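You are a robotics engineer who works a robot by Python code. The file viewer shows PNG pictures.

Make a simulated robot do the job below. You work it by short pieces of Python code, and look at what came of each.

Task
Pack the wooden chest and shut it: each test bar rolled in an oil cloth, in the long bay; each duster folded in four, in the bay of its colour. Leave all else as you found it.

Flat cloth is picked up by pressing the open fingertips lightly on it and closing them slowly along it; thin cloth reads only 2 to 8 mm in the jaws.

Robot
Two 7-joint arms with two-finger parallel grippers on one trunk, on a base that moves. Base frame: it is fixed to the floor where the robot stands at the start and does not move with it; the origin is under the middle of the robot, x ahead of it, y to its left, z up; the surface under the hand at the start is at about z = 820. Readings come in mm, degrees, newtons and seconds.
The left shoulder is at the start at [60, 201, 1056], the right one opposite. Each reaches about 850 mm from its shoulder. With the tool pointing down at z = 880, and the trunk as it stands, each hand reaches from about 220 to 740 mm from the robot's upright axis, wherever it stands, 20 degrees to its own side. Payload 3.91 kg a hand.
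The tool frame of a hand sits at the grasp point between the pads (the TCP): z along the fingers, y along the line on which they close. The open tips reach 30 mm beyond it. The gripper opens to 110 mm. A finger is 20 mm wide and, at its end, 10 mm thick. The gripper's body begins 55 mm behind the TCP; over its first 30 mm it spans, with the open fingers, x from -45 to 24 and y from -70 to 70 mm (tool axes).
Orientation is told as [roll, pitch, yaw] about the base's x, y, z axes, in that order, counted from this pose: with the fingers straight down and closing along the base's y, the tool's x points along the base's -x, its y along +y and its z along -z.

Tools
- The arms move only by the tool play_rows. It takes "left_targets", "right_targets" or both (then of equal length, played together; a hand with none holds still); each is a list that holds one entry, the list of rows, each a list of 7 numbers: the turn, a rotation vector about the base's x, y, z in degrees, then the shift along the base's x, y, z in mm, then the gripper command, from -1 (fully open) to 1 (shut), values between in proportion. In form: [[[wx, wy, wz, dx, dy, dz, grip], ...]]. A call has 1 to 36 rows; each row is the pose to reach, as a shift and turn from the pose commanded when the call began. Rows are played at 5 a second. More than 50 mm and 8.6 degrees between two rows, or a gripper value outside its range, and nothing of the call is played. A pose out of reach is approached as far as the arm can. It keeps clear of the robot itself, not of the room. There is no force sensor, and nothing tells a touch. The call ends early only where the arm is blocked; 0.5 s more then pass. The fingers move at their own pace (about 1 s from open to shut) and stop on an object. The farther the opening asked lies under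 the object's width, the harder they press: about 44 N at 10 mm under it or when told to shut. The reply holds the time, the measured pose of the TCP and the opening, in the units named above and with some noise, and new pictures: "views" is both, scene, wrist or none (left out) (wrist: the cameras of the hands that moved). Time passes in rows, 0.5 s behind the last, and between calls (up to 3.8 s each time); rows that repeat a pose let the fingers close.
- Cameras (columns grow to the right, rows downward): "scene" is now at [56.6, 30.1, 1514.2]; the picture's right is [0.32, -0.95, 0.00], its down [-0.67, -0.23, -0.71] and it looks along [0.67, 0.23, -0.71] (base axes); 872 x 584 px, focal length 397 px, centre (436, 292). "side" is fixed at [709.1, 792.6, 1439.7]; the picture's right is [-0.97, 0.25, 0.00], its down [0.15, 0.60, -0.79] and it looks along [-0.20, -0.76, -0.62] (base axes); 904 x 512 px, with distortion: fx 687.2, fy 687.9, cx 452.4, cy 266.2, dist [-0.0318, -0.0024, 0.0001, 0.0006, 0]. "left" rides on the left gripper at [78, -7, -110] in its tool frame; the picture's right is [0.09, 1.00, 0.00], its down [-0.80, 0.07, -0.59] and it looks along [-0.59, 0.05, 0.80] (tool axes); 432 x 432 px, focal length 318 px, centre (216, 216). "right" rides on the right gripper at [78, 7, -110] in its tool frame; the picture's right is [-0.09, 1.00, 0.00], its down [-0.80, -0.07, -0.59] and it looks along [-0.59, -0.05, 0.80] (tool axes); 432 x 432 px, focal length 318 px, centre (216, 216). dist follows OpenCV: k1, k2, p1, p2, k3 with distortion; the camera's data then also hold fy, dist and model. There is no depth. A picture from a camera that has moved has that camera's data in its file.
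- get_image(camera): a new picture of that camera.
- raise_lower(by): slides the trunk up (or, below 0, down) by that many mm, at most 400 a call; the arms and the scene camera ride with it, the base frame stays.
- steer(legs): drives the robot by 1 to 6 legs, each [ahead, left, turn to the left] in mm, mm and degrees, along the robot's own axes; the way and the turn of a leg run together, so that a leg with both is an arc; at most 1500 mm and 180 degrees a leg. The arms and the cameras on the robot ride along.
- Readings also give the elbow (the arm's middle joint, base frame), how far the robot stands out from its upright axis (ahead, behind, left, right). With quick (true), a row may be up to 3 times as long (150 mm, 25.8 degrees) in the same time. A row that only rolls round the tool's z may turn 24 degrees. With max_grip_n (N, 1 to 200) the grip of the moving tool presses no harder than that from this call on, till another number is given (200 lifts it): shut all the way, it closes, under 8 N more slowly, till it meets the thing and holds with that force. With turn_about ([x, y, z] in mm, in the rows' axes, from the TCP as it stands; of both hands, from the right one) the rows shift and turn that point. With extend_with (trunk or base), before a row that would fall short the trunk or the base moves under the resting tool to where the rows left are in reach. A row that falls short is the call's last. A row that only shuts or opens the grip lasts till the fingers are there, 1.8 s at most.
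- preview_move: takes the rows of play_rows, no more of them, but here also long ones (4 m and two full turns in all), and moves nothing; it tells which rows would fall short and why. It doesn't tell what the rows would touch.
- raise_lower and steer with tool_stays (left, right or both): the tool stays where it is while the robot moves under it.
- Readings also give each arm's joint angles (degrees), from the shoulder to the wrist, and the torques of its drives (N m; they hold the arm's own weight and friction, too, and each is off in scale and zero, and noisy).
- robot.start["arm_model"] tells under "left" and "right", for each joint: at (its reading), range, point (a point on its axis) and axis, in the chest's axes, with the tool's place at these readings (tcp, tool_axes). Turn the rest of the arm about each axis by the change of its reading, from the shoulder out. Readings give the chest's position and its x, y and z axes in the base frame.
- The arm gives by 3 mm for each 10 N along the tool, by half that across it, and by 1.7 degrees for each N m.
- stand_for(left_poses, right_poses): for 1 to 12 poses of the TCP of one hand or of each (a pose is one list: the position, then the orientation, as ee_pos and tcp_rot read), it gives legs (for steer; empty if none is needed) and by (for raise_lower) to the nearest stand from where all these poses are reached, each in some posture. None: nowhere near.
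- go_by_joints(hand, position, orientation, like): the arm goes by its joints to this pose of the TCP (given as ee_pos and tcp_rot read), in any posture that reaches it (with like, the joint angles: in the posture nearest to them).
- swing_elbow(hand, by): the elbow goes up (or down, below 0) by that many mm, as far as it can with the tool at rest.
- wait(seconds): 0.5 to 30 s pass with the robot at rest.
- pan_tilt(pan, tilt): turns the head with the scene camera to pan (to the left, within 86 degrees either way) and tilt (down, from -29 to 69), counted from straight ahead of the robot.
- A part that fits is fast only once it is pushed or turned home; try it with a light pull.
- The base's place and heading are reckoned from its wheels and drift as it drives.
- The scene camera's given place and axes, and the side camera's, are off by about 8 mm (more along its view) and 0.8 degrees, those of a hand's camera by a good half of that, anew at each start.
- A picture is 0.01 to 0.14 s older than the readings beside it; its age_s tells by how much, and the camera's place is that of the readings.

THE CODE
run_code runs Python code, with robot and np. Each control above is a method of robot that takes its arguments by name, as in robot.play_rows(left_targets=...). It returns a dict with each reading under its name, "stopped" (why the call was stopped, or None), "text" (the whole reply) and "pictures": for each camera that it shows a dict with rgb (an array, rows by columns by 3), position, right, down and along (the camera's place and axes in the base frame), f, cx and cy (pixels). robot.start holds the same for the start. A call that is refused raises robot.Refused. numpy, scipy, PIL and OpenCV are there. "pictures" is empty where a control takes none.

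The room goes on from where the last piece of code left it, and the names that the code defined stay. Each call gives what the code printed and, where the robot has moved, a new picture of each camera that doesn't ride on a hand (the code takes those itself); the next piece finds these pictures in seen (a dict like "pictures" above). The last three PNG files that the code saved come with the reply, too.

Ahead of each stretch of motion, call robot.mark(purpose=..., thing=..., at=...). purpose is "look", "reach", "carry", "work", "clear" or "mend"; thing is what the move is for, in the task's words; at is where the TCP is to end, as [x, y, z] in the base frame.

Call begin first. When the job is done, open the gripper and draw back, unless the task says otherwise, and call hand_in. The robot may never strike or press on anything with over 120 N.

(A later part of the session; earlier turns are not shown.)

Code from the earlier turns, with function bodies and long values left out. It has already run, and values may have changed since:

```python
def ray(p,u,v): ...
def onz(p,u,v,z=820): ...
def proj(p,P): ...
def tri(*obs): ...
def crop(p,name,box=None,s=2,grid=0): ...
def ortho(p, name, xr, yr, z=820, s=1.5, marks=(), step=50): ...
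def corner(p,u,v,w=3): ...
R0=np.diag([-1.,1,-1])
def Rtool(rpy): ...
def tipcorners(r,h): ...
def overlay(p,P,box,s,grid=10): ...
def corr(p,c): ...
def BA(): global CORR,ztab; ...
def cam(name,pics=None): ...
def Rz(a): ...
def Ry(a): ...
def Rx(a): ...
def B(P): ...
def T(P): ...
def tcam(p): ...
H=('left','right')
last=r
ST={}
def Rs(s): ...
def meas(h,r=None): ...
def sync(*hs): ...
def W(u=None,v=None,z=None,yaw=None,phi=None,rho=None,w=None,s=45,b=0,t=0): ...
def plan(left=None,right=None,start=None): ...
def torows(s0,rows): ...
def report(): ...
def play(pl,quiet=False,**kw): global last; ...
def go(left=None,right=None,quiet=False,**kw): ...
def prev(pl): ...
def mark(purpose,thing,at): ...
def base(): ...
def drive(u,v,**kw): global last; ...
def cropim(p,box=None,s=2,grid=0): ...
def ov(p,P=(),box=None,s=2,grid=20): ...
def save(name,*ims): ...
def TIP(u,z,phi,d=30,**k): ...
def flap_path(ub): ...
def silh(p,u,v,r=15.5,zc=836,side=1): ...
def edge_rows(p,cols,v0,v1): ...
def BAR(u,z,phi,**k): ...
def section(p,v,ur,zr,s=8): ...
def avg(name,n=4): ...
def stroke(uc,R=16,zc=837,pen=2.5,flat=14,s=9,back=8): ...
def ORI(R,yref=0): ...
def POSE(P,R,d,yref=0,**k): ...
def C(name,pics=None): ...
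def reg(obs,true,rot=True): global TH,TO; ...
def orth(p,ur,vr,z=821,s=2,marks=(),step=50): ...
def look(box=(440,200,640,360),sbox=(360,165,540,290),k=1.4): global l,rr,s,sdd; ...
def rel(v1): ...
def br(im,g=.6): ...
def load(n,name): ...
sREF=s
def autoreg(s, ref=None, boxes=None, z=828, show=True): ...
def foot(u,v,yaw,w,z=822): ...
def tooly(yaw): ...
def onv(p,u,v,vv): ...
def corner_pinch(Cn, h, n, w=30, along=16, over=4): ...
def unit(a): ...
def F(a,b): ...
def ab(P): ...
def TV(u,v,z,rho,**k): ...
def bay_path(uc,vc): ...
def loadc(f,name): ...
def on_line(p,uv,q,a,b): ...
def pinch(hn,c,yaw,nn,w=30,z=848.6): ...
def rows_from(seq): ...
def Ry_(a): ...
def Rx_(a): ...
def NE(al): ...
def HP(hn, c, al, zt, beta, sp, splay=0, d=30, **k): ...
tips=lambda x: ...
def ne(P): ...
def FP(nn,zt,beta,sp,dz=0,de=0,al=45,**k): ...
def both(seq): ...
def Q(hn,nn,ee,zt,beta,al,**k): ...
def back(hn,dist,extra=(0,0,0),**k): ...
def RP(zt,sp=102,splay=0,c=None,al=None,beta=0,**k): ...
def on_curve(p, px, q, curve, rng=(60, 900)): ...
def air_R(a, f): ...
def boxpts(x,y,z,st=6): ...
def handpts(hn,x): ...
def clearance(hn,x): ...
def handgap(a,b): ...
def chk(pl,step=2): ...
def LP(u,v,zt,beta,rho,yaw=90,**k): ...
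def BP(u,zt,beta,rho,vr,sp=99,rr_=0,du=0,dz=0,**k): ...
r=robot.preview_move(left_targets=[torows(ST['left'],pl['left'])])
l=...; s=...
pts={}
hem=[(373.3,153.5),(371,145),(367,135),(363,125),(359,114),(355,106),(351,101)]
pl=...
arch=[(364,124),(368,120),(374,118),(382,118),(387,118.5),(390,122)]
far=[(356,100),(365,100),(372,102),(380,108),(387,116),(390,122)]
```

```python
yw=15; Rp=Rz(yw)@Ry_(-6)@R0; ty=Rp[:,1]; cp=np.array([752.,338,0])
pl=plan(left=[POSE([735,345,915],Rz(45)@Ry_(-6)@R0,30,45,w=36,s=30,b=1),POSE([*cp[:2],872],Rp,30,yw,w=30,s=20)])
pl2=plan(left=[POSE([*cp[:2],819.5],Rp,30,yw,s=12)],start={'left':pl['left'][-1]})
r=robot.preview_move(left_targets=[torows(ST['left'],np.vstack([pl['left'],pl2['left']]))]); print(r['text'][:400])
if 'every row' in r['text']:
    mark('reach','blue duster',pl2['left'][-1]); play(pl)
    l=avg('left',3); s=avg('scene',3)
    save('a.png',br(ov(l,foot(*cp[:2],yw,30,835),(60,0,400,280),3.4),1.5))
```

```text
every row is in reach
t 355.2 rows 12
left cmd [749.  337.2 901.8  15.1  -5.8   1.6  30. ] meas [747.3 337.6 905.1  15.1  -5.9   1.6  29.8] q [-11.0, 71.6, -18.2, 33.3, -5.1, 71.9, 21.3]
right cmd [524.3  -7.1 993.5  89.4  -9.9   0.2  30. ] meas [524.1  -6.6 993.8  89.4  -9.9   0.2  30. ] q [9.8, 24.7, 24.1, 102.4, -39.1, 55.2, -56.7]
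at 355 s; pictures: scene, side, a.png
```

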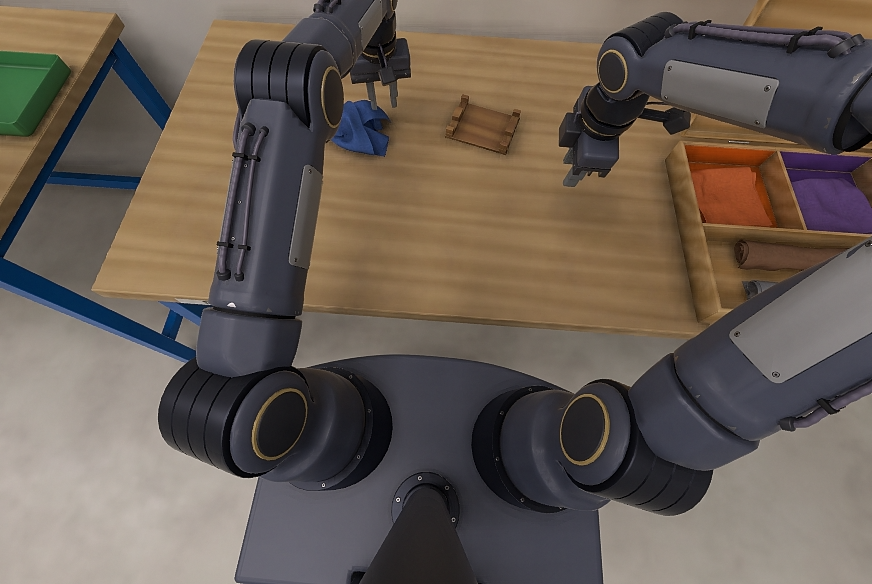

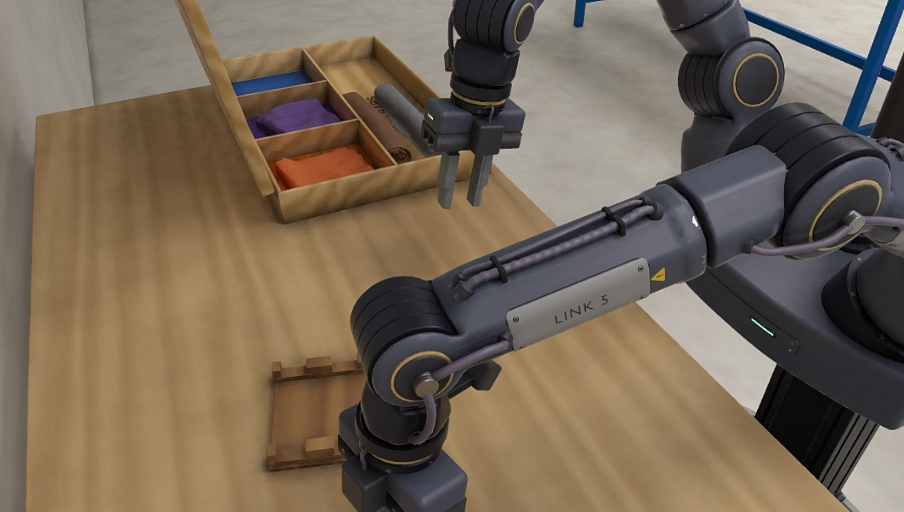

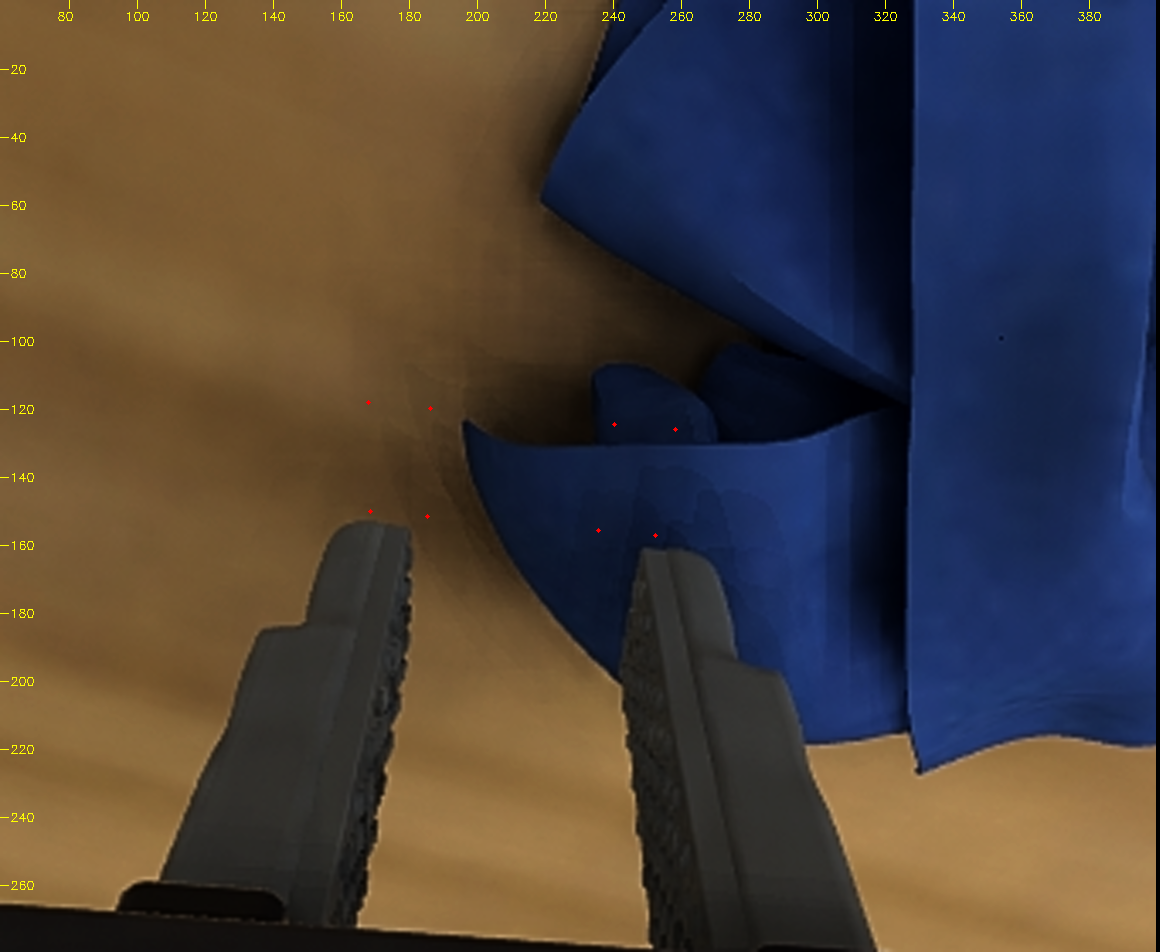

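```python
print(tri((l,196,123),(sREF,401.3,123)))
cp2=cp-3*ty*np.array([1,1,0])+np.array([1,0,0])
go(left=[POSE([*cp2[:2],826],Rp,30,yw,s=12),POSE([*cp2[:2],819.5],Rp,30,yw,t=2)])
l=C('left'); a1=br(ov(l,[],(120,60,340,260),3),1.5)
mark('work','blue duster',ST['left'])
go(left=[POSE([*(cp2+6*ty)[:2],819.5],Rp,30,yw,w=0,t=6),W(t=2)])
l=C('left'); save('a.png',a1,br(ov(l,[],(120,60,340,260),3),1.5))
```

```text
(array([752.9, 327.7, 821.3]), [0.2, 0.2])
t 356.7 rows 6
left cmd [750.7 334.3 849.3  15.1  -5.8   1.6  30. ] meas [750.  333.8 855.   15.   -6.    1.7  29.8] q [-9.6, 76.4, -18.1, 32.6, -5.1, 67.7, 21.8]
right cmd [524.3  -7.1 993.5  89.4  -9.9   0.2  30. ] meas [523.1  -8.2 994.2  89.4  -9.9   0.2  30. ] q [9.8, 24.8, 24.1, 102.3, -39.1, 55.2, -56.7]
t 364.5 rows 8
left cmd [749.2 340.1 849.3  15.1  -5.8   1.6   0. ] meas [750.1 339.8 852.7  15.   -5.8   1.6   2.3] q [-9.2, 76.0, -18.0, 33.3, -5.1, 67.3, 21.2]
right cmd [524.3  -7.1 993.5  89.4  -9.9   0.2  30. ] meas [523.4  -8.2 994.2  89.4  -9.9   0.2  30. ] q [9.8, 24.8, 24.1, 102.3, -39.1, 55.2, -56.8]
at 365 s; pictures: scene, side, a.png
```

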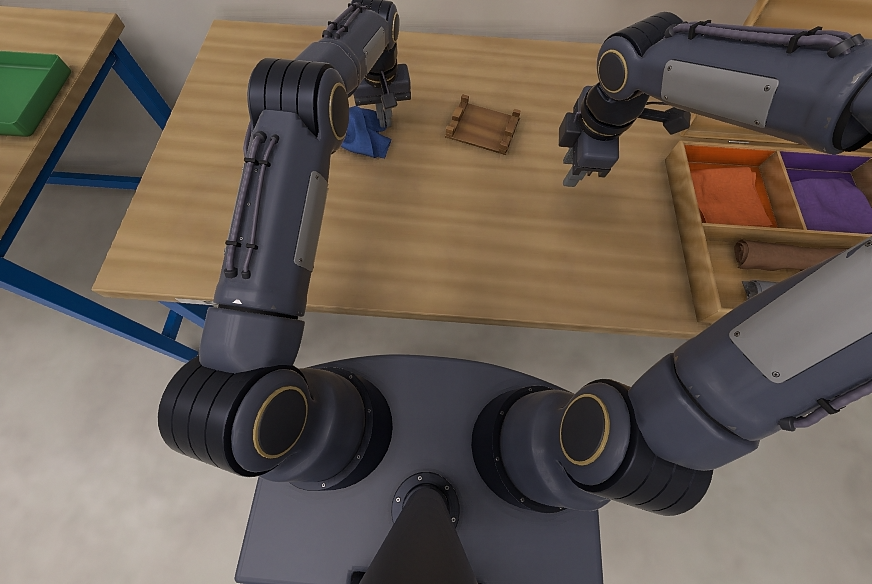

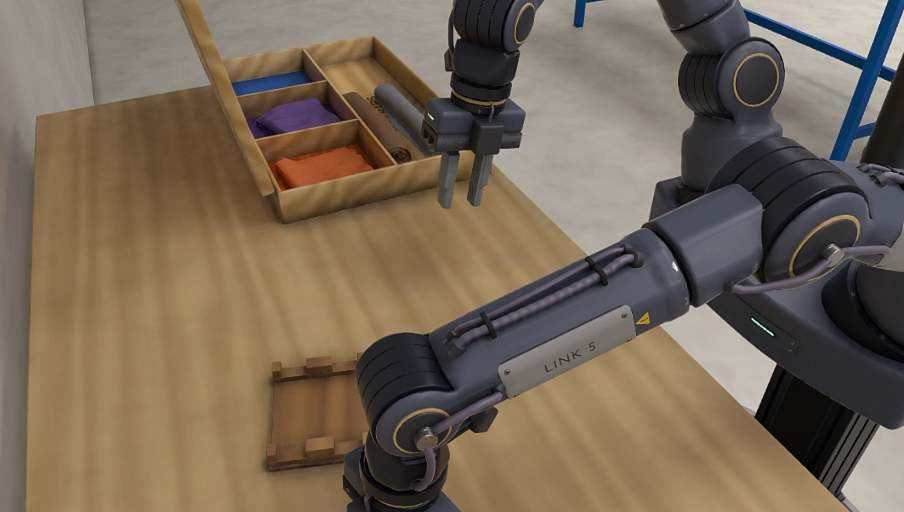

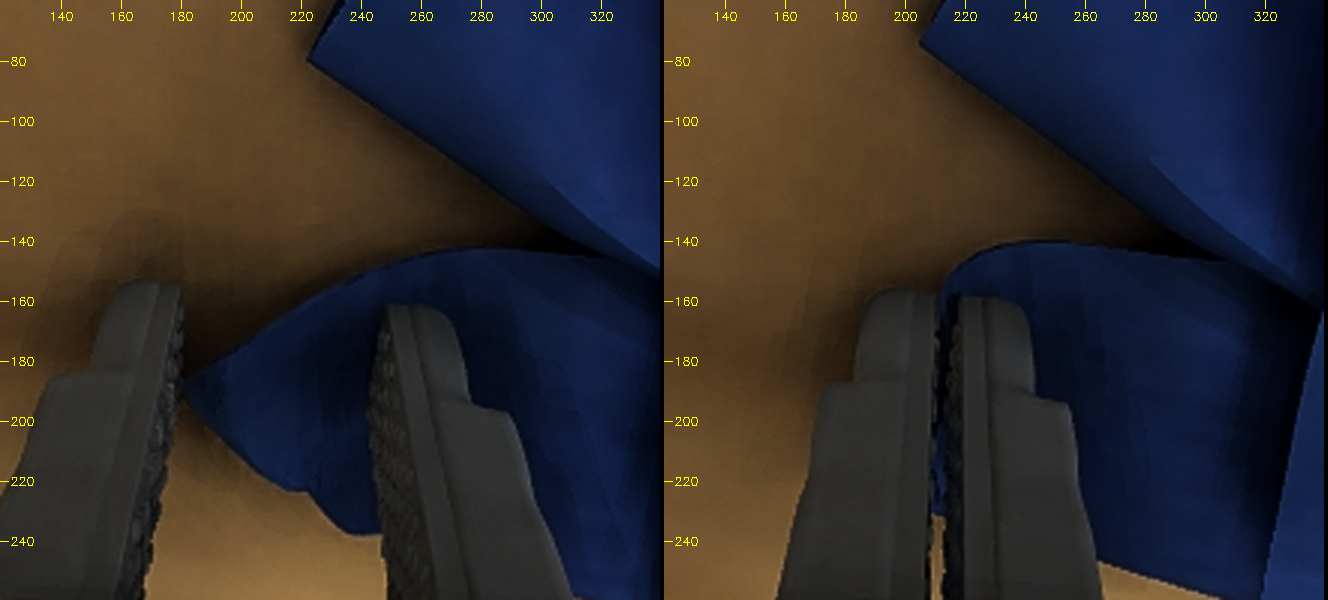

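```python
L=[W(742,343,905,15,-7,1,s=20,b=1),W(690,345,1040,5,-12,0,s=35,b=1),W(570,320,1195,-20,-8,0,s=38,b=1),W(490,280,1245,-45,0,0,s=30)]
R_=[W(),W(510,-10,1010,90,-6,15,w=40,b=1),W(490,-5,1030,90,-2,35,w=55,b=1),W(480,0,1040,90,0,50,w=60)]
pl=plan(left=L,right=R_)
r=robot.preview_move(**{h+'_targets':[torows(ST[h],pl[h])] for h in pl}); print(r['text'][:300])
if 'every row' in r['text']:
    mark('carry','blue duster',pl['left'][-1]); play(pl)
    look(box=(480,40,800,500),sbox=(280,0,560,280))
```

```text
every row is in reach
t 368.7 rows 16
left cmd [ 490.  280. 1245.  -45.    0.    0.    0.] meas [ 489.3  281.  1247.5  -45.3    0.3    0.     2.3] q [-35.1, 24.1, -6.2, 60.4, -15.3, 105.2, -18.6]
right cmd [ 480.    0. 1040.   90.    0.   50.   60.] meas [ 479.4   -0.4 1040.5   90.1   -0.1   49.7   60.2] q [45.6, 24.9, 42.2, 100.5, 14.6, 64.5, -102.8]
at 369 s; pictures: scene, side, a.png, b.png
```

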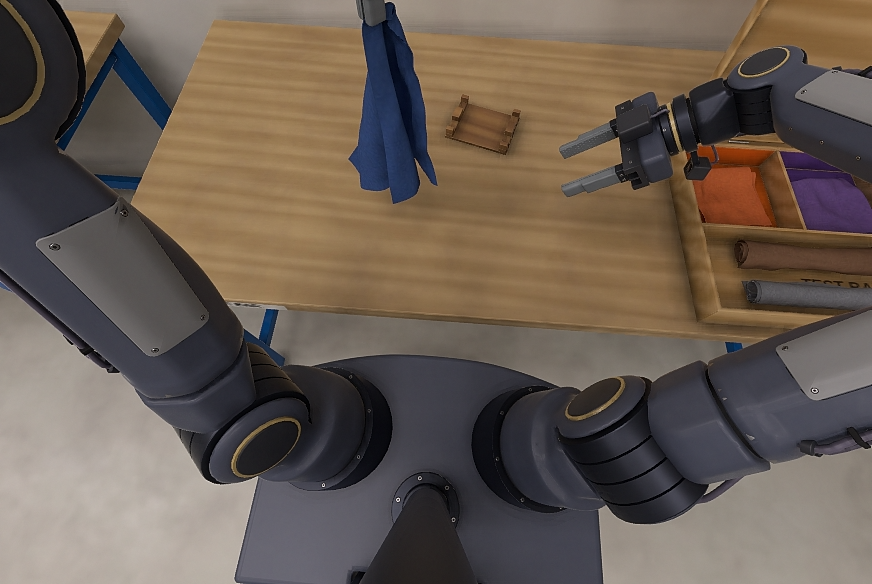

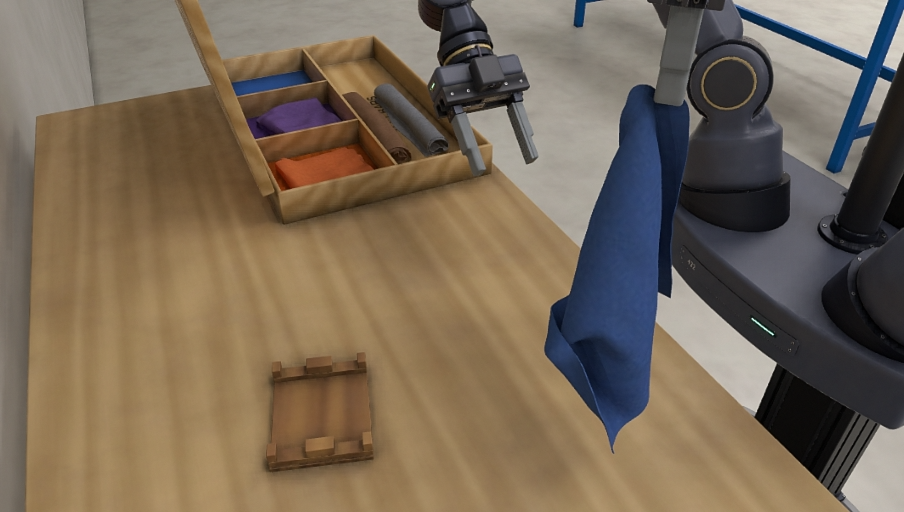

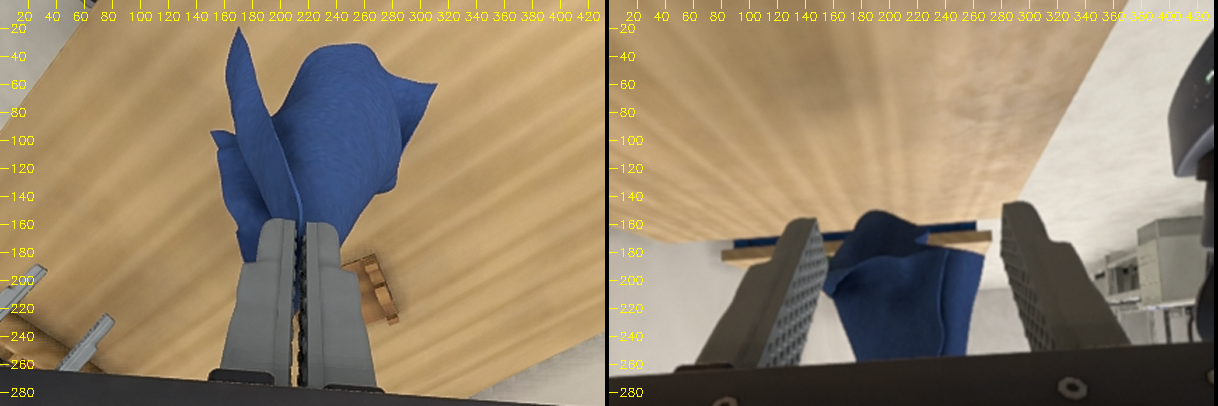

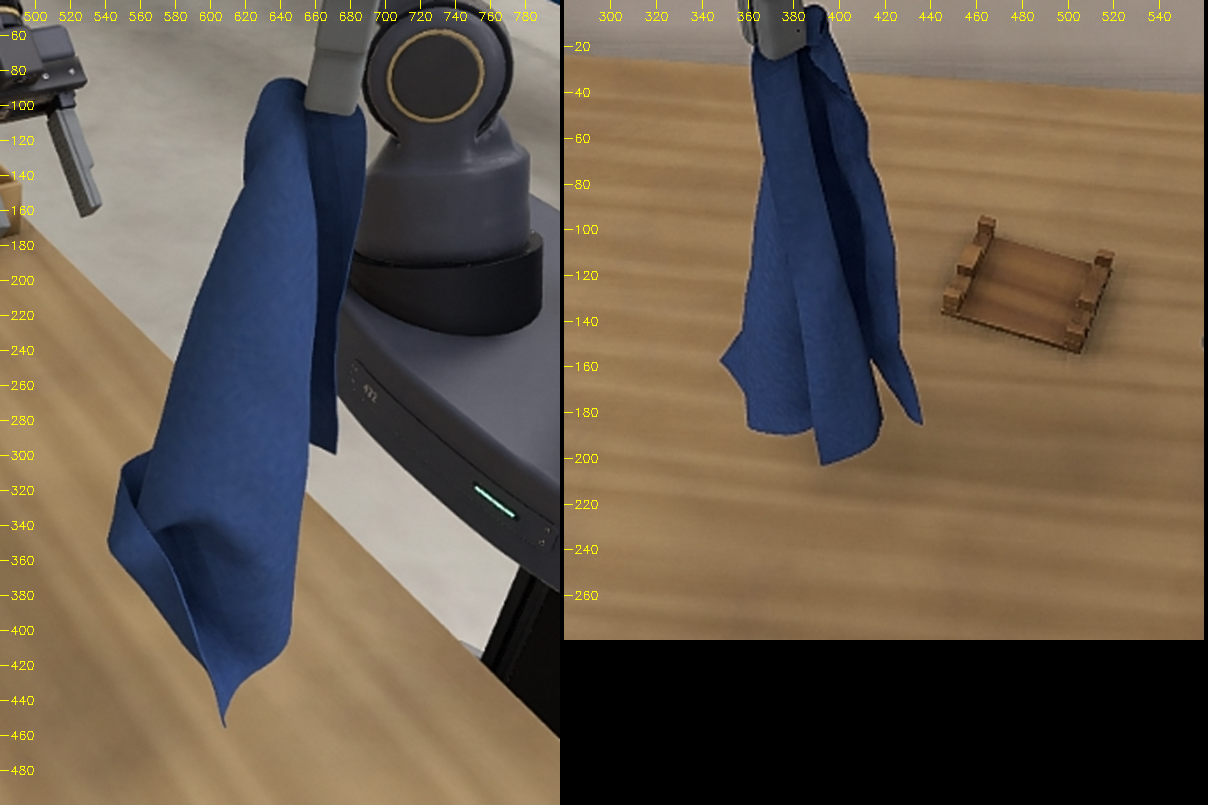

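```python
s=C('scene');rr=C('right');l=C('left');sdd=C('side')
save('a.png',br(ov(rr,[],(140,135,290,270),5),1.5),br(ov(s,[],(370,90,460,215),6),1.5))
save('b.png',br(ov(l,[],(130,0,330,200),4),1.3),br(ov(sdd,[],(520,60,720,470),2),1.3))
```

```text
at 373 s; pictures: a.png, b.png
```

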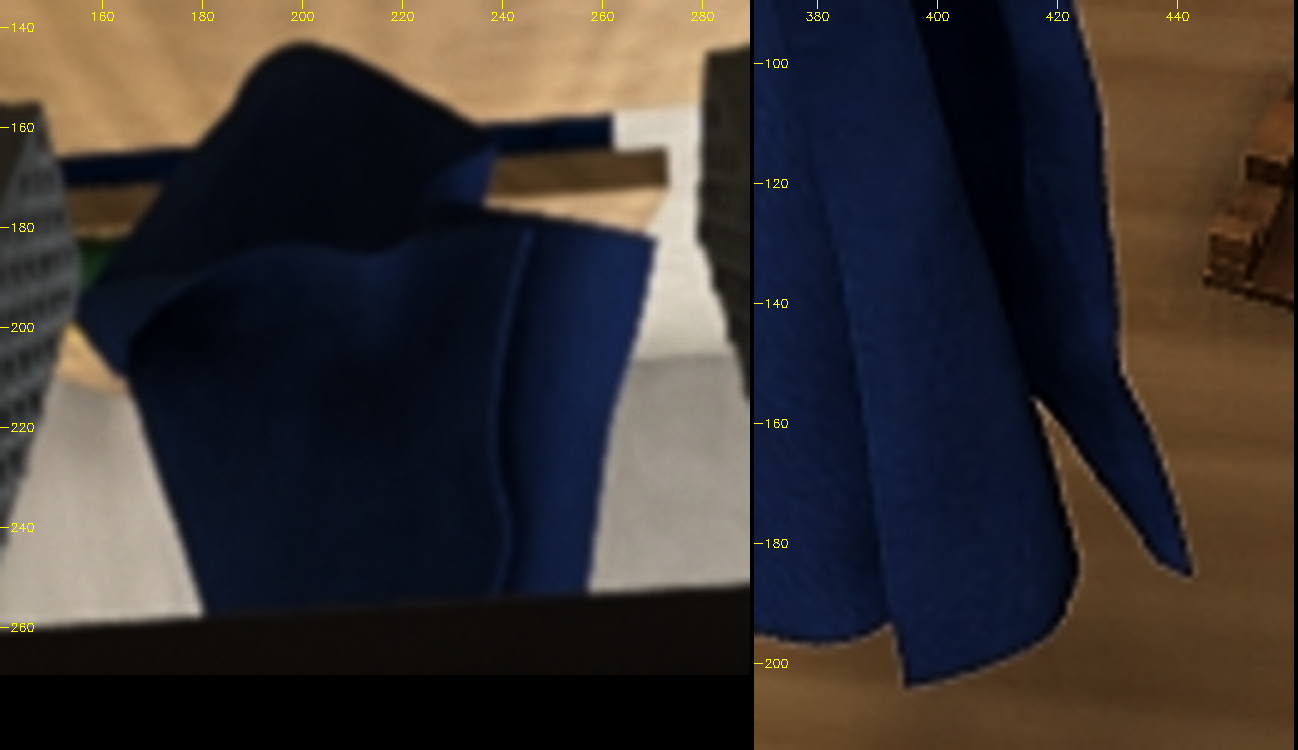

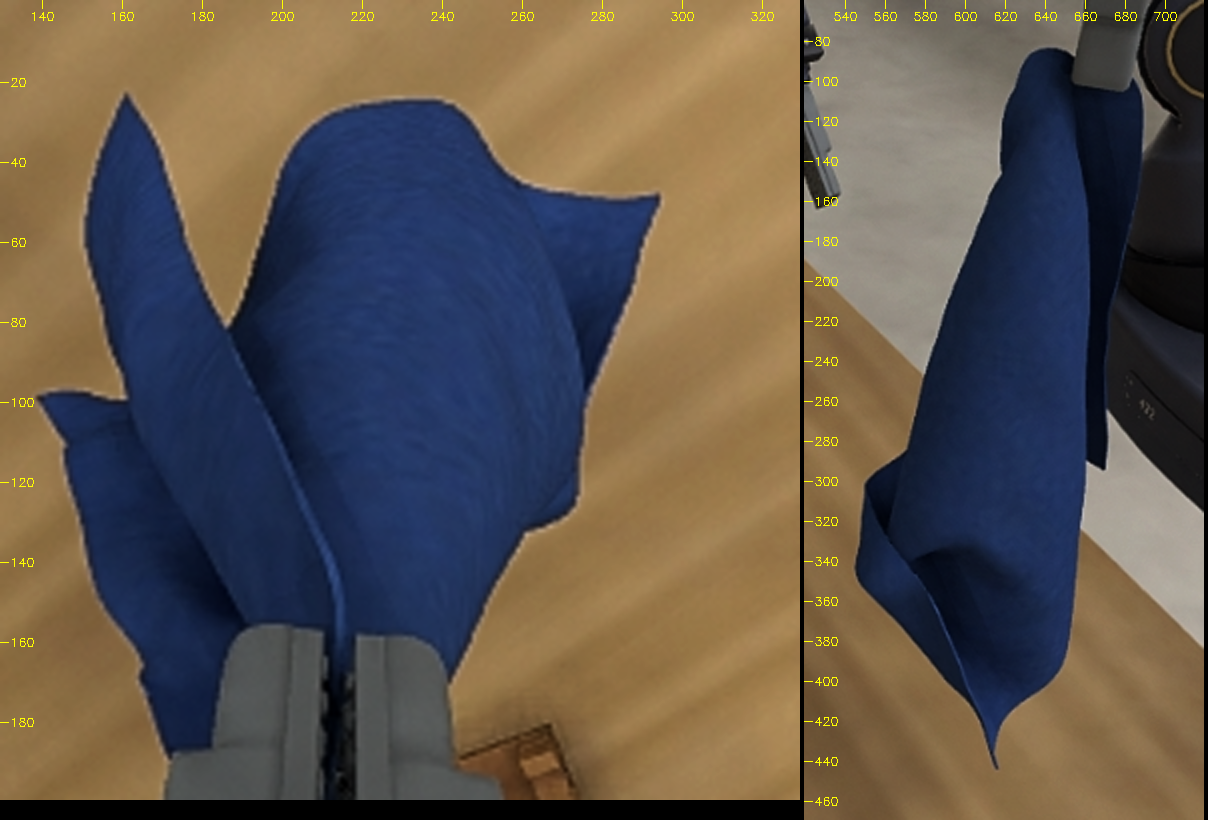

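```python
X,res=tri((s,442.5,185.5),(l,138.5,98.5),(rr,245,181)); print(X,res)
print('other',tri((s,394.5,204),(l,161,23),(sdd,670,294),(rr,271,182)))
up=[(245,181),(241,200),(239,218),(241,238),(239,253)]
for px in [(138.5,98.5),(146,110),(148,125),(154,148),(165,166)]: print('up',on_curve(l,px,rr,up,(150,500)))
low=[(245,181),(222,182),(212,186),(200,183),(185,186),(172,196),(165,207)]
for px in [(436,182),(430,174),(423,164),(416,156)]: print('low',on_curve(s,px,rr,low,(400,900)))
for px in [(150,97),(161,99)]: print('low l',on_curve(l,px,rr,low,(150,500)))
for i in range(5):
    q=C('scene'); im=q['rgb'][150:215,415:470].astype(int); mk=(im[...,2]>im[...,0]+5); ys,xs=np.nonzero(mk); k=np.argmax(xs+ys*.6); print(xs[k]+415,ys[k]+150)
```

```text
[455.8 197.6 996.4] [0.2, 1.2, 1.1]
other (array([421.2, 266.2, 988.9]), [0.2, 0.5, 0.9, 1.0])
up (array([455., 198., 996.]), np.float64(2.3))
up (array([ 465.,  208., 1031.]), np.float64(0.1))
up (array([ 472.,  214., 1071.]), np.float64(3.4))
up (array([ 490.,  204., 1075.]), np.float64(21.4))
up (array([ 507.,  202., 1082.]), np.float64(40.1))
low (array([463., 208., 995.]), np.float64(0.2))
low (array([479., 218., 992.]), np.float64(0.2))
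low (array([497., 231., 992.]), np.float64(0.1))
low (array([516., 244., 988.]), np.float64(0.2))
low l (array([462., 208., 995.]), np.float64(0.5))
low l (array([471., 215., 993.]), np.float64(0.5))
435 188
435 188
435 188
435 188
435 188
at 374 s; pictures: none, as the robot has not moved
```

```python
s=C('scene');rr=C('right');l=C('left')
def blue_ext(q,box,dirv):
    im=q['rgb'][box[1]:box[3],box[0]:box[2]].astype(int); mk=(im[...,2]>im[...,0]+8); ys,xs=np.nonzero(mk); k=np.argmax(xs*dirv[0]+ys*dirv[1]); return xs[k]+box[0],ys[k]+box[1]
a=blue_ext(s,(424,150,470,215),(1,.5)); b=blue_ext(l,(120,80,165,125),(-1,-.3)); X,res=tri((s,*a),(l,*b)); print(a,b,X,res)
print([onz(s,*p,988).round() for p in [(412,198),(421,192),(423,183)]])
Xc=np.array([455,202.,996]); a_=unit(np.array([.22,.22,.95])); f_=unit(np.array([.62,.73,-.31]))
Rg=air_R(a_,f_); tip=Xc+17*a_+22*f_-4*Rg[:,1]; print(Rg[:,1],tip,ORI(Rg,90))
pl=plan(right=[POSE(tip-65*f_,Rg,30,90,w=42,s=35,b=1),POSE(tip,Rg,30,90,s=18)]); prev(pl)
```

```text
(np.int64(435), np.int64(188)) (np.int64(139), np.int64(88)) [ 447.4  208.  1000.1] [0.2, 0.2]
[array([435., 242., 988.]), array([447., 229., 988.]), array([464., 228., 988.])]
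[-0.8  0.7  0. ] [ 475.3  219.1 1005.3] {'yaw': np.float64(73.89472516755029), 'phi': np.float64(-38.01642046123799), 'rho': np.float64(66.99112991717713)}
every row is in reach
at 374 s; pictures: scene, side
```

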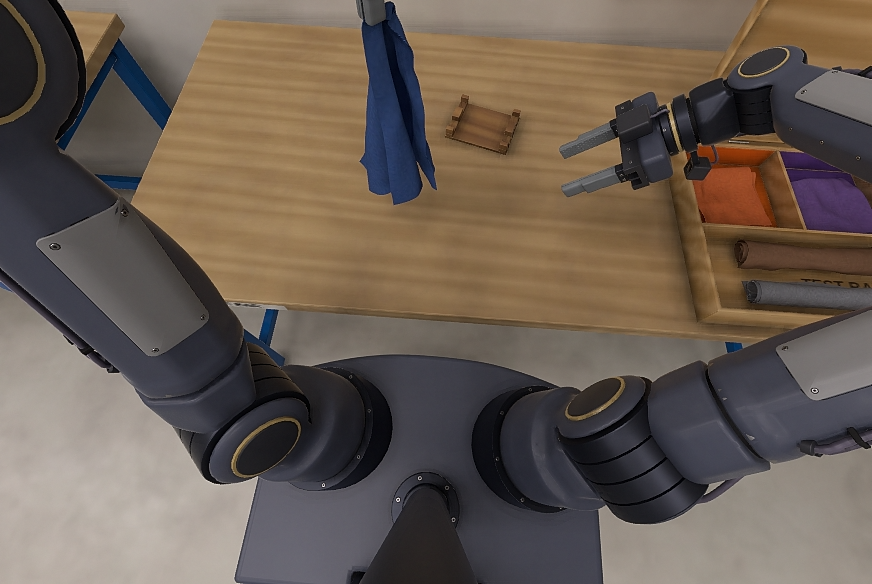

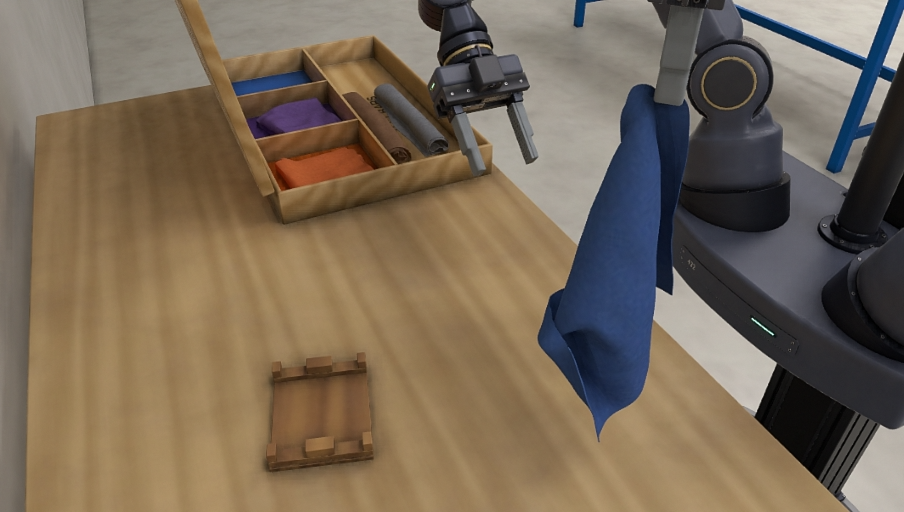

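```python
Xc=np.array([451.5,203.,998]); f_=unit(np.array([.69,.66,-.31]))
Rg=air_R(a_,f_); tip=Xc+17*a_+21*f_-4*Rg[:,1]
pl=plan(right=[POSE(tip-60*f_,Rg,30,90,w=34,s=30,b=1),POSE(tip,Rg,30,90,s=16)])
r=robot.preview_move(right_targets=[torows(ST['right'],pl['right'])]); print(r['text'][:300])
if 'every row' in r['text']:
    mark('reach','blue duster',pl['right'][-1]); play(pl)
    s=C('scene');rr=C('right');l=C('left')
    save('a.png',br(ov(rr,[],(100,40,330,280),3.2),1.5),br(ov(s,[],(380,130,490,230),7),1.5))
    save('b.png',br(ov(l,[],(60,0,330,200),4),1.3))
```

```text
every row is in reach
t 376.8 rows 10
left cmd [ 490.  280. 1245.  -45.    0.    0.    0.] meas [ 489.5  280.1 1248.2  -45.2    0.2   -0.1    2.3] q [-35.0, 24.1, -6.2, 60.3, -15.3, 105.2, -18.6]
right cmd [ 451.8  197.9 1017.    72.5  -43.4   64.8   34. ] meas [ 450.9  197.  1018.2   72.7  -43.4   64.6   34.3] q [40.1, 76.6, 82.6, 140.4, 30.8, -58.7, -108.5]
at 377 s; pictures: scene, side, a.png, b.png
```

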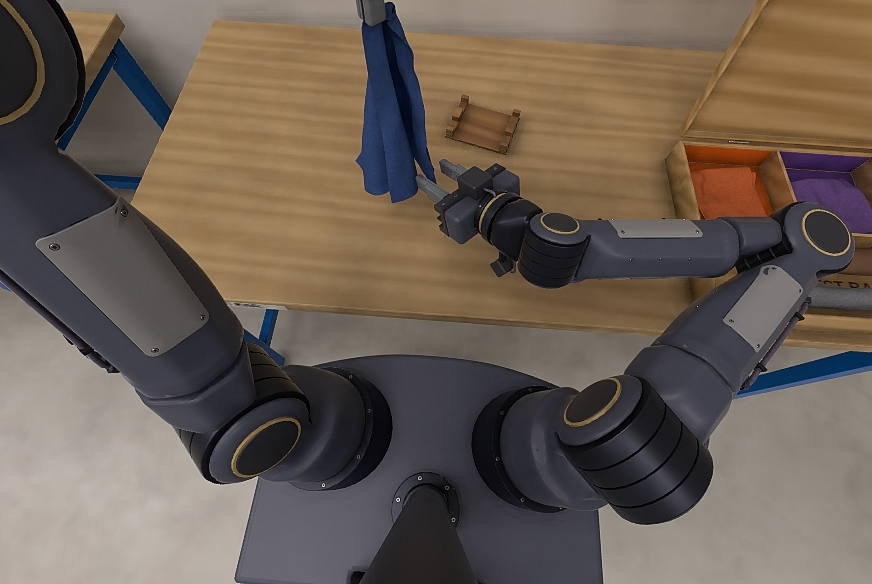

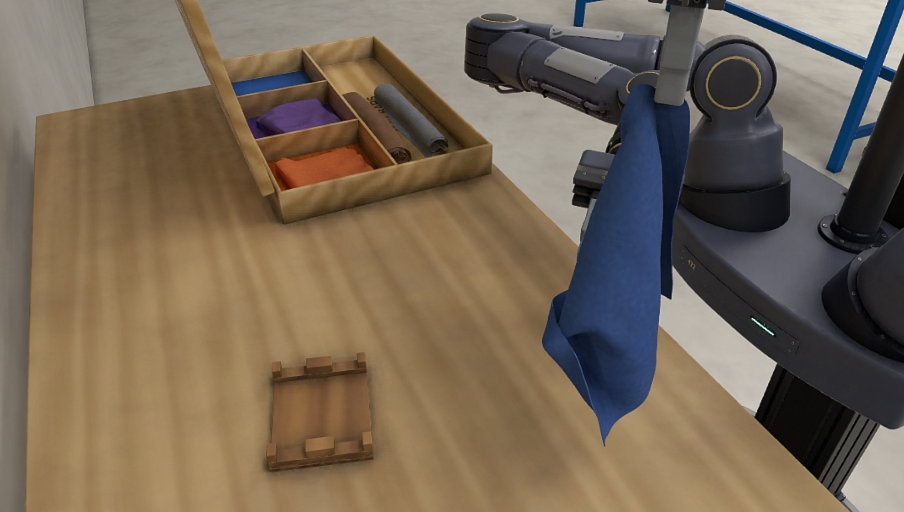

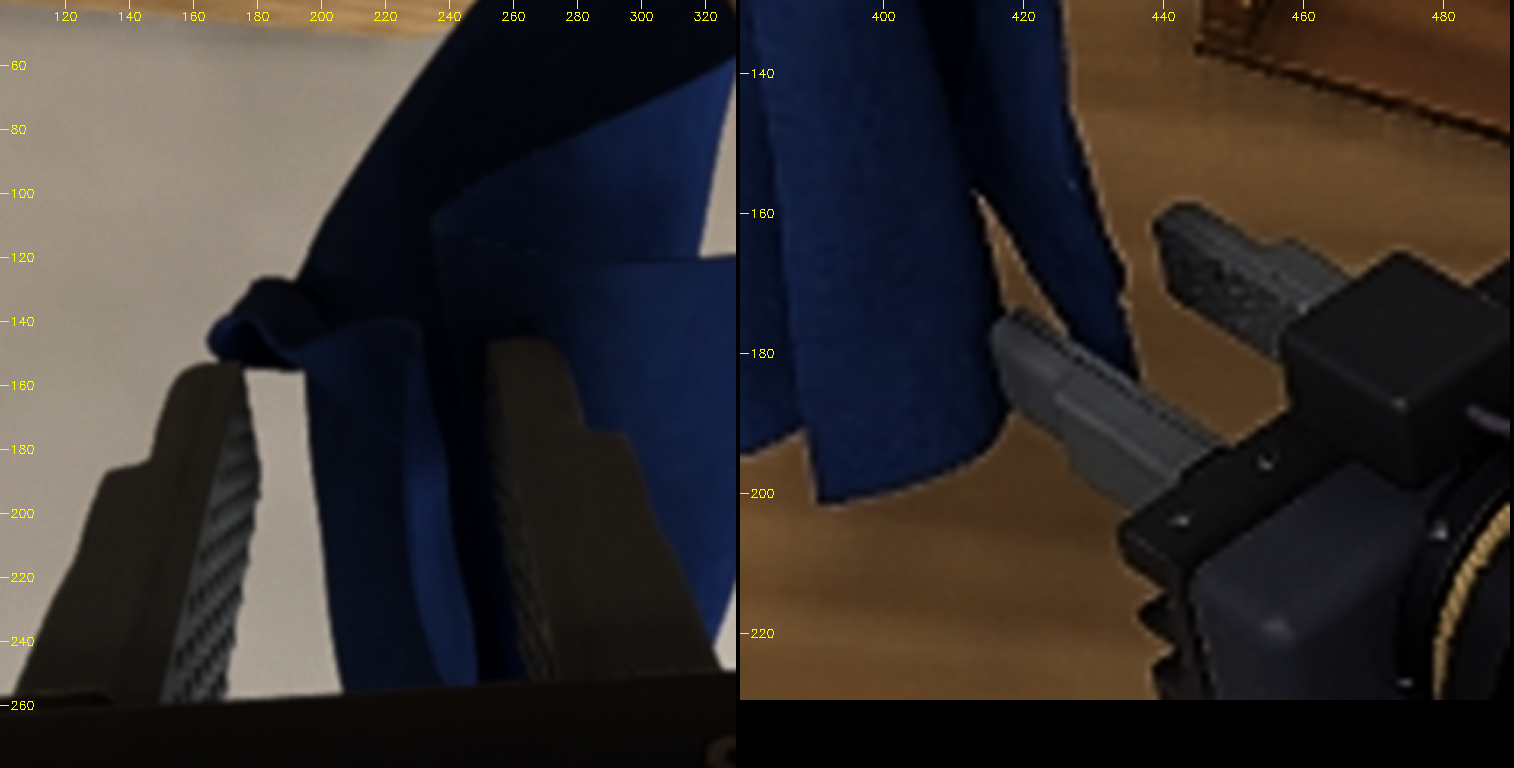

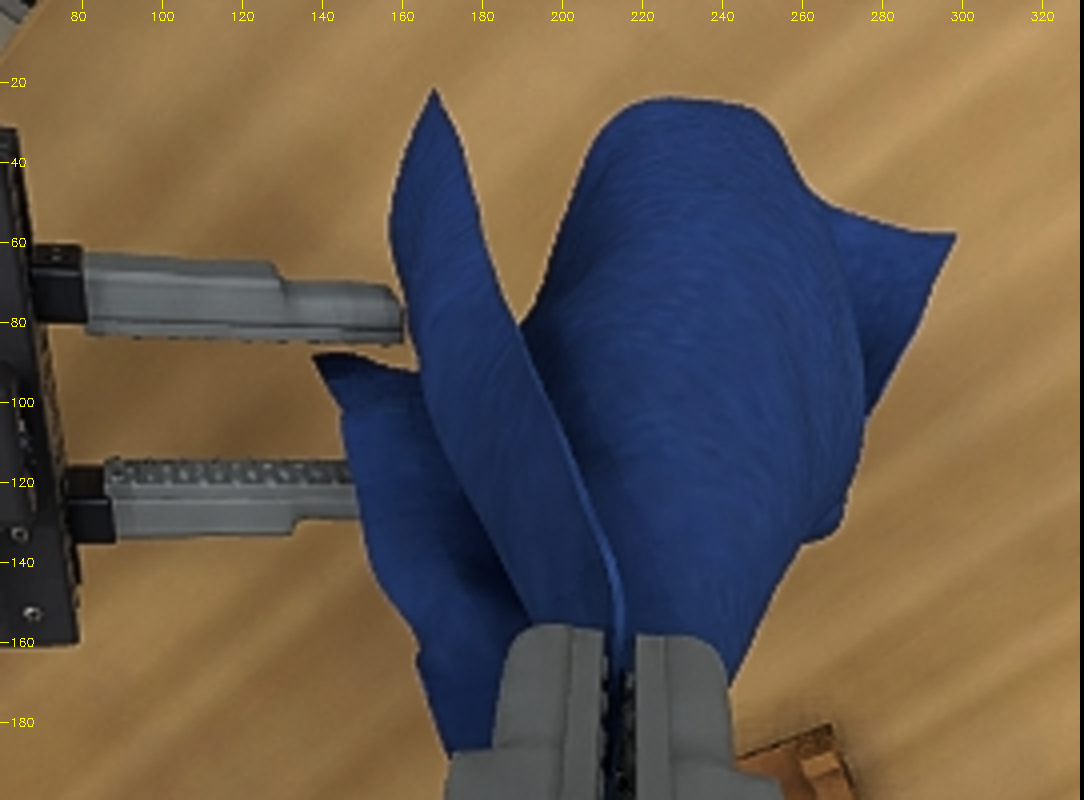

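```python
go(right=[POSE(tip+3*Rg[:,1],Rg,30,90,w=0,t=5),W(t=2)])
print([k for k in last if 'elbow' in k], T(last['right_elbow']) if 'right_elbow' in last else '')
```

```text
t 380.4 rows 7
left cmd [ 490.  280. 1245.  -45.    0.    0.    0.] meas [ 489.5  280.1 1248.2  -45.2    0.2   -0.1    2.3] q [-35.0, 24.0, -6.2, 60.8, -15.3, 104.9, -18.6]
right cmd [ 449.7  200.1 1016.9   72.5  -43.4   64.8    0. ] meas [ 449.1  199.9 1017.6   72.1  -43.2   64.6    2. ] q [39.8, 77.9, 82.5, 140.5, 30.2, -59.4, -108.5]
['left_elbow', 'right_elbow'] [ 356.9 -240.9 1049.2]
at 380 s; pictures: scene, side
```

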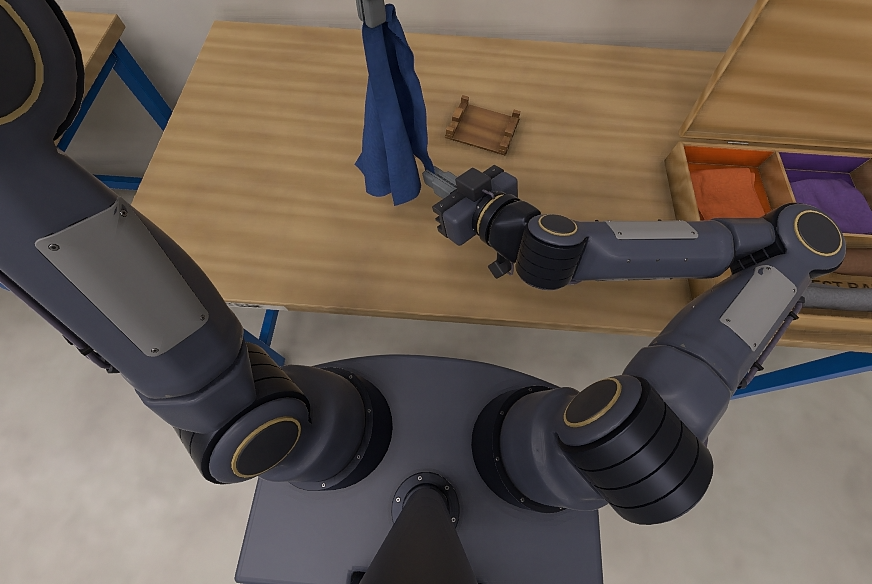

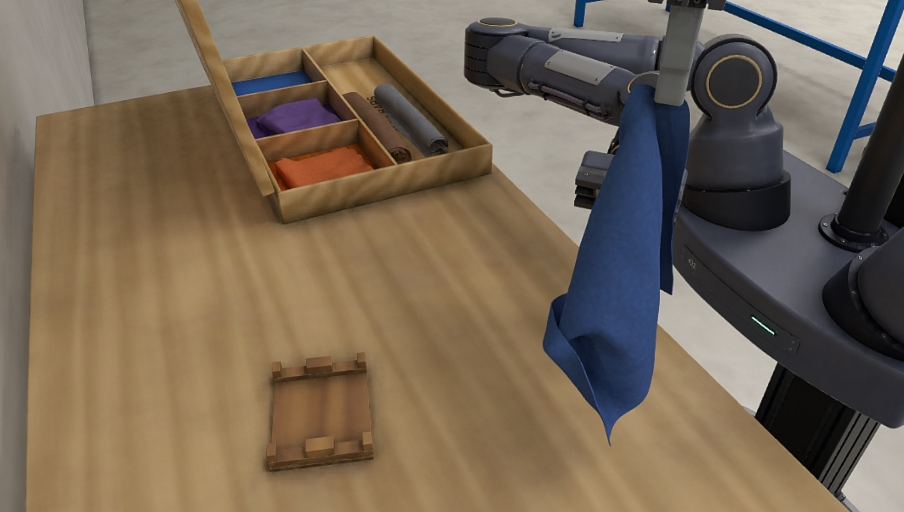

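```python
def FL(u,zt,beta,sp=228,vc=205,spl=30,dz=0,**k): return (HP('left',(u,vc),0,zt+dz,beta,sp,spl,**k),HP('right',(u,vc),0,zt,beta,sp,0,**k))
a,b=FL(648,1122,20,s=28)
L=[W(530,300,1230,-60,-4,-8,s=28,b=1),a]; R_=[W(500,130,1125,80,-32,34,s=28,b=1),b]
pl=plan(left=L,right=R_); print([round(np.linalg.norm(tips(a)-tips(b))) for a,b in zip(pl['left'],pl['right'])])
r=robot.preview_move(**{h+'_targets':[torows(ST[h],pl[h])] for h in pl}); print(r['text'][:300])
if 'every row' in r['text'] and max(np.linalg.norm(tips(a)-tips(b)) for a,b in zip(pl['left'],pl['right']))<236:
    mark('work','blue duster',pl['right'][-1]); play(pl)
    look(box=(340,100,660,480),sbox=(320,0,600,240))
```

```text
[202, 190, 182, 179, 179, 182, 188, 195, 204, 215, 228]
every row is in reach
t 385.4 rows 11
left cmd [ 639.1  334.  1146.4 -100.3  -17.2  -31.6    0. ] meas [ 638.4  333.7 1147.4 -100.4  -17.2  -31.5    2.4] q [-2.5, 28.3, 4.0, 68.1, 7.9, 65.1, -94.8]
right cmd [ 637.7   91.  1150.2   90.   -20.    -0.     0. ] meas [ 638.4   91.4 1151.3   90.   -20.    -0.2    2. ] q [-19.5, 35.5, 8.2, 62.2, -32.3, 74.1, -61.3]
at 386 s; pictures: scene, side, a.png, b.png
```

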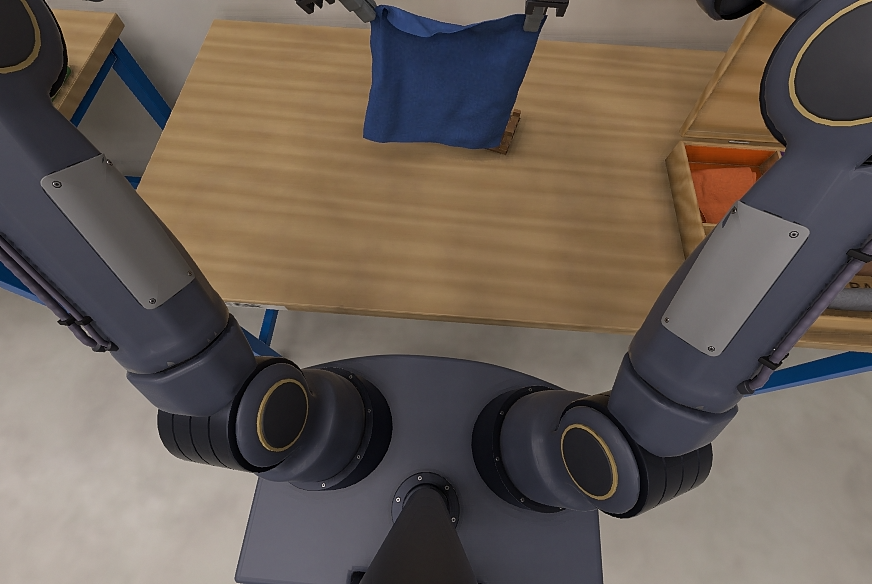

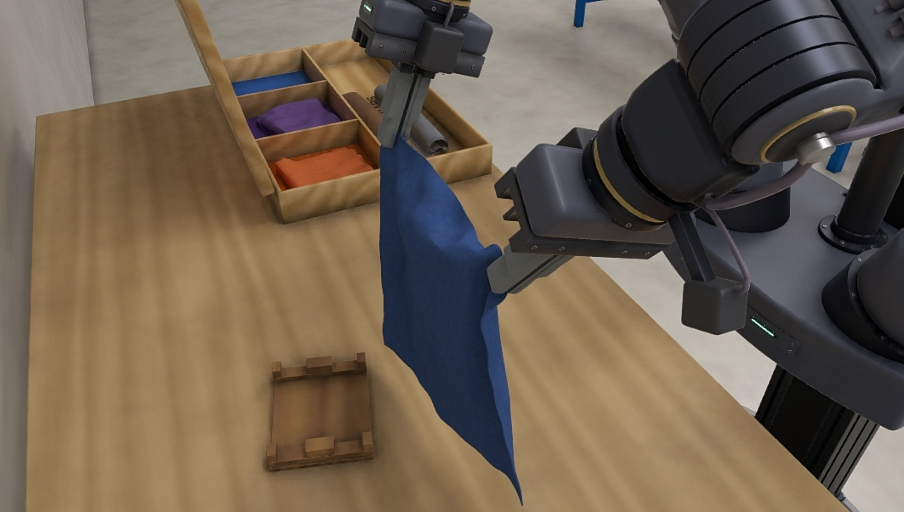

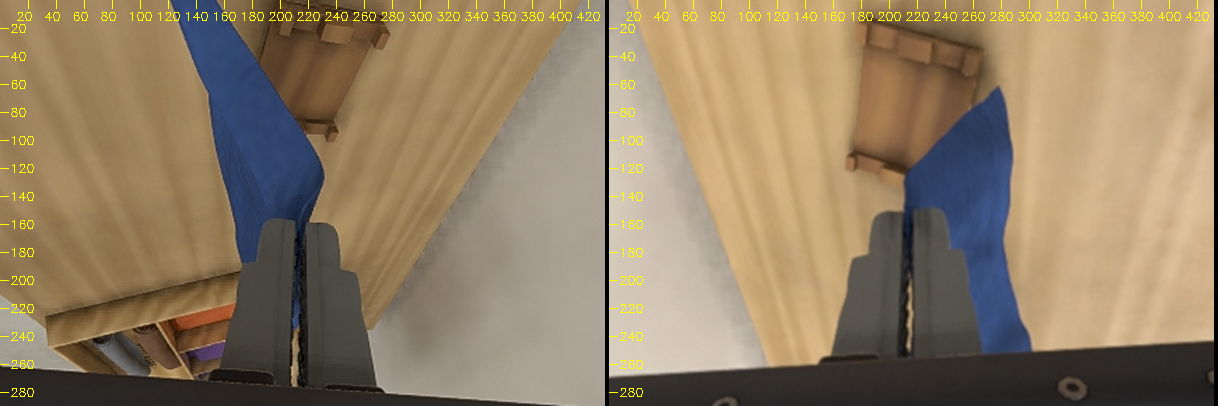

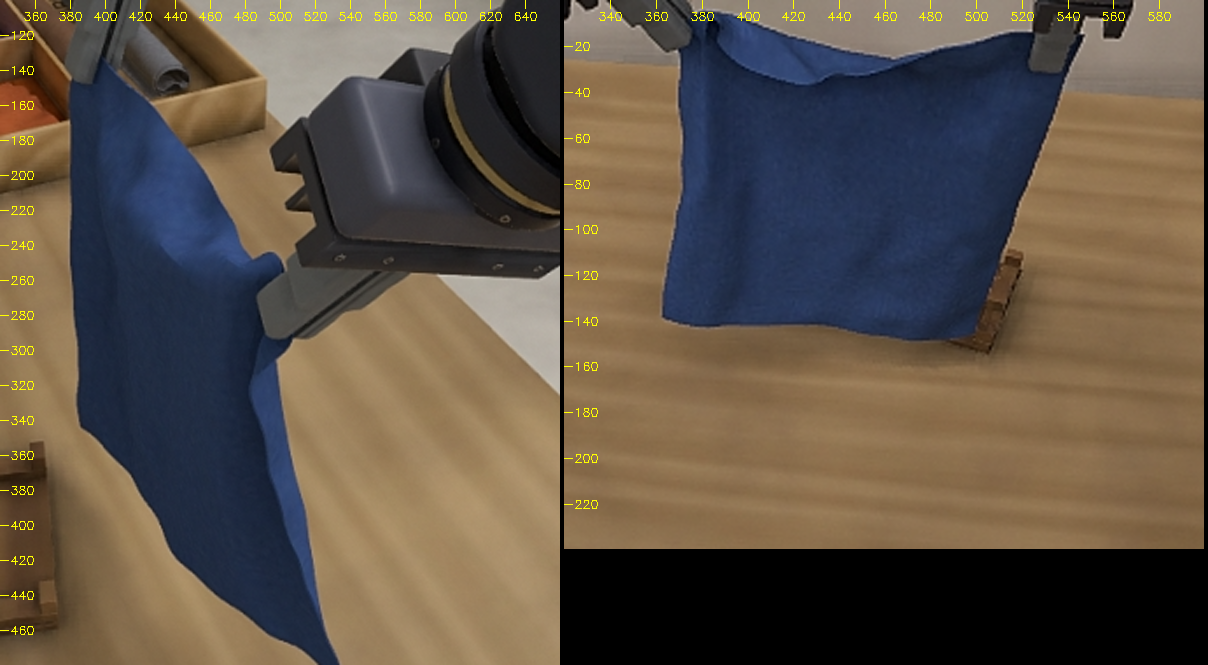

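```python
print(tri((s,498,146),(sdd,385,343),(rr,278,62)))
seq=[FL(646,1072,20,234,s=22,b=.8),FL(600,1046,20,236,s=18,b=1),FL(530,988,20,237,s=24,b=1),FL(465,922,22,237,s=24,b=1),FL(418,868,24,237,spl=26,s=22,b=1),FL(394,836,25,237,spl=24,dz=2,s=14)]
pl=both(seq); print({h:{k:P[:,2].min().round() for k,P in handpts(h,pl[h][-1]).items()} for h in H})
r=robot.preview_move(**{h+'_targets':[torows(ST[h],pl[h])] for h in pl}); print(r['text'][:300])
if 'every row' in r['text']:
    mark('work','blue duster',pl['right'][-1]); play(pl)
    look(box=(340,260,800,510),sbox=(320,130,560,310))
```

```text
(array([666.9,  96.2, 867.7]), [1.8, 2.4, 0.8])
{'left': {'finger': np.float64(829.0), 'body': np.float64(870.0), 'cam': np.float64(888.0), 'wrist': np.float64(910.0)}, 'right': {'finger': np.float64(831.0), 'body': np.float64(883.0), 'cam': np.float64(933.0), 'wrist': np.float64(925.0)}}
every row is in reach
t 393.2 rows 20
left cmd [ 382.4  335.7  862.8 -100.7  -22.7  -26.2    0. ] meas [ 383.8  334.4  864.8 -100.9  -22.6  -26.4    2.4] q [43.2, 32.1, 35.8, 144.0, 29.8, -13.7, -144.9]
right cmd [381.3  86.5 863.2  90.  -25.   -0.    0. ] meas [381.4  83.2 864.   90.1 -24.8  -0.3   2. ] q [-35.0, 36.6, -9.1, 141.4, -116.1, 25.6, 49.0]
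at 393 s; pictures: scene, side, a.png, b.png
```

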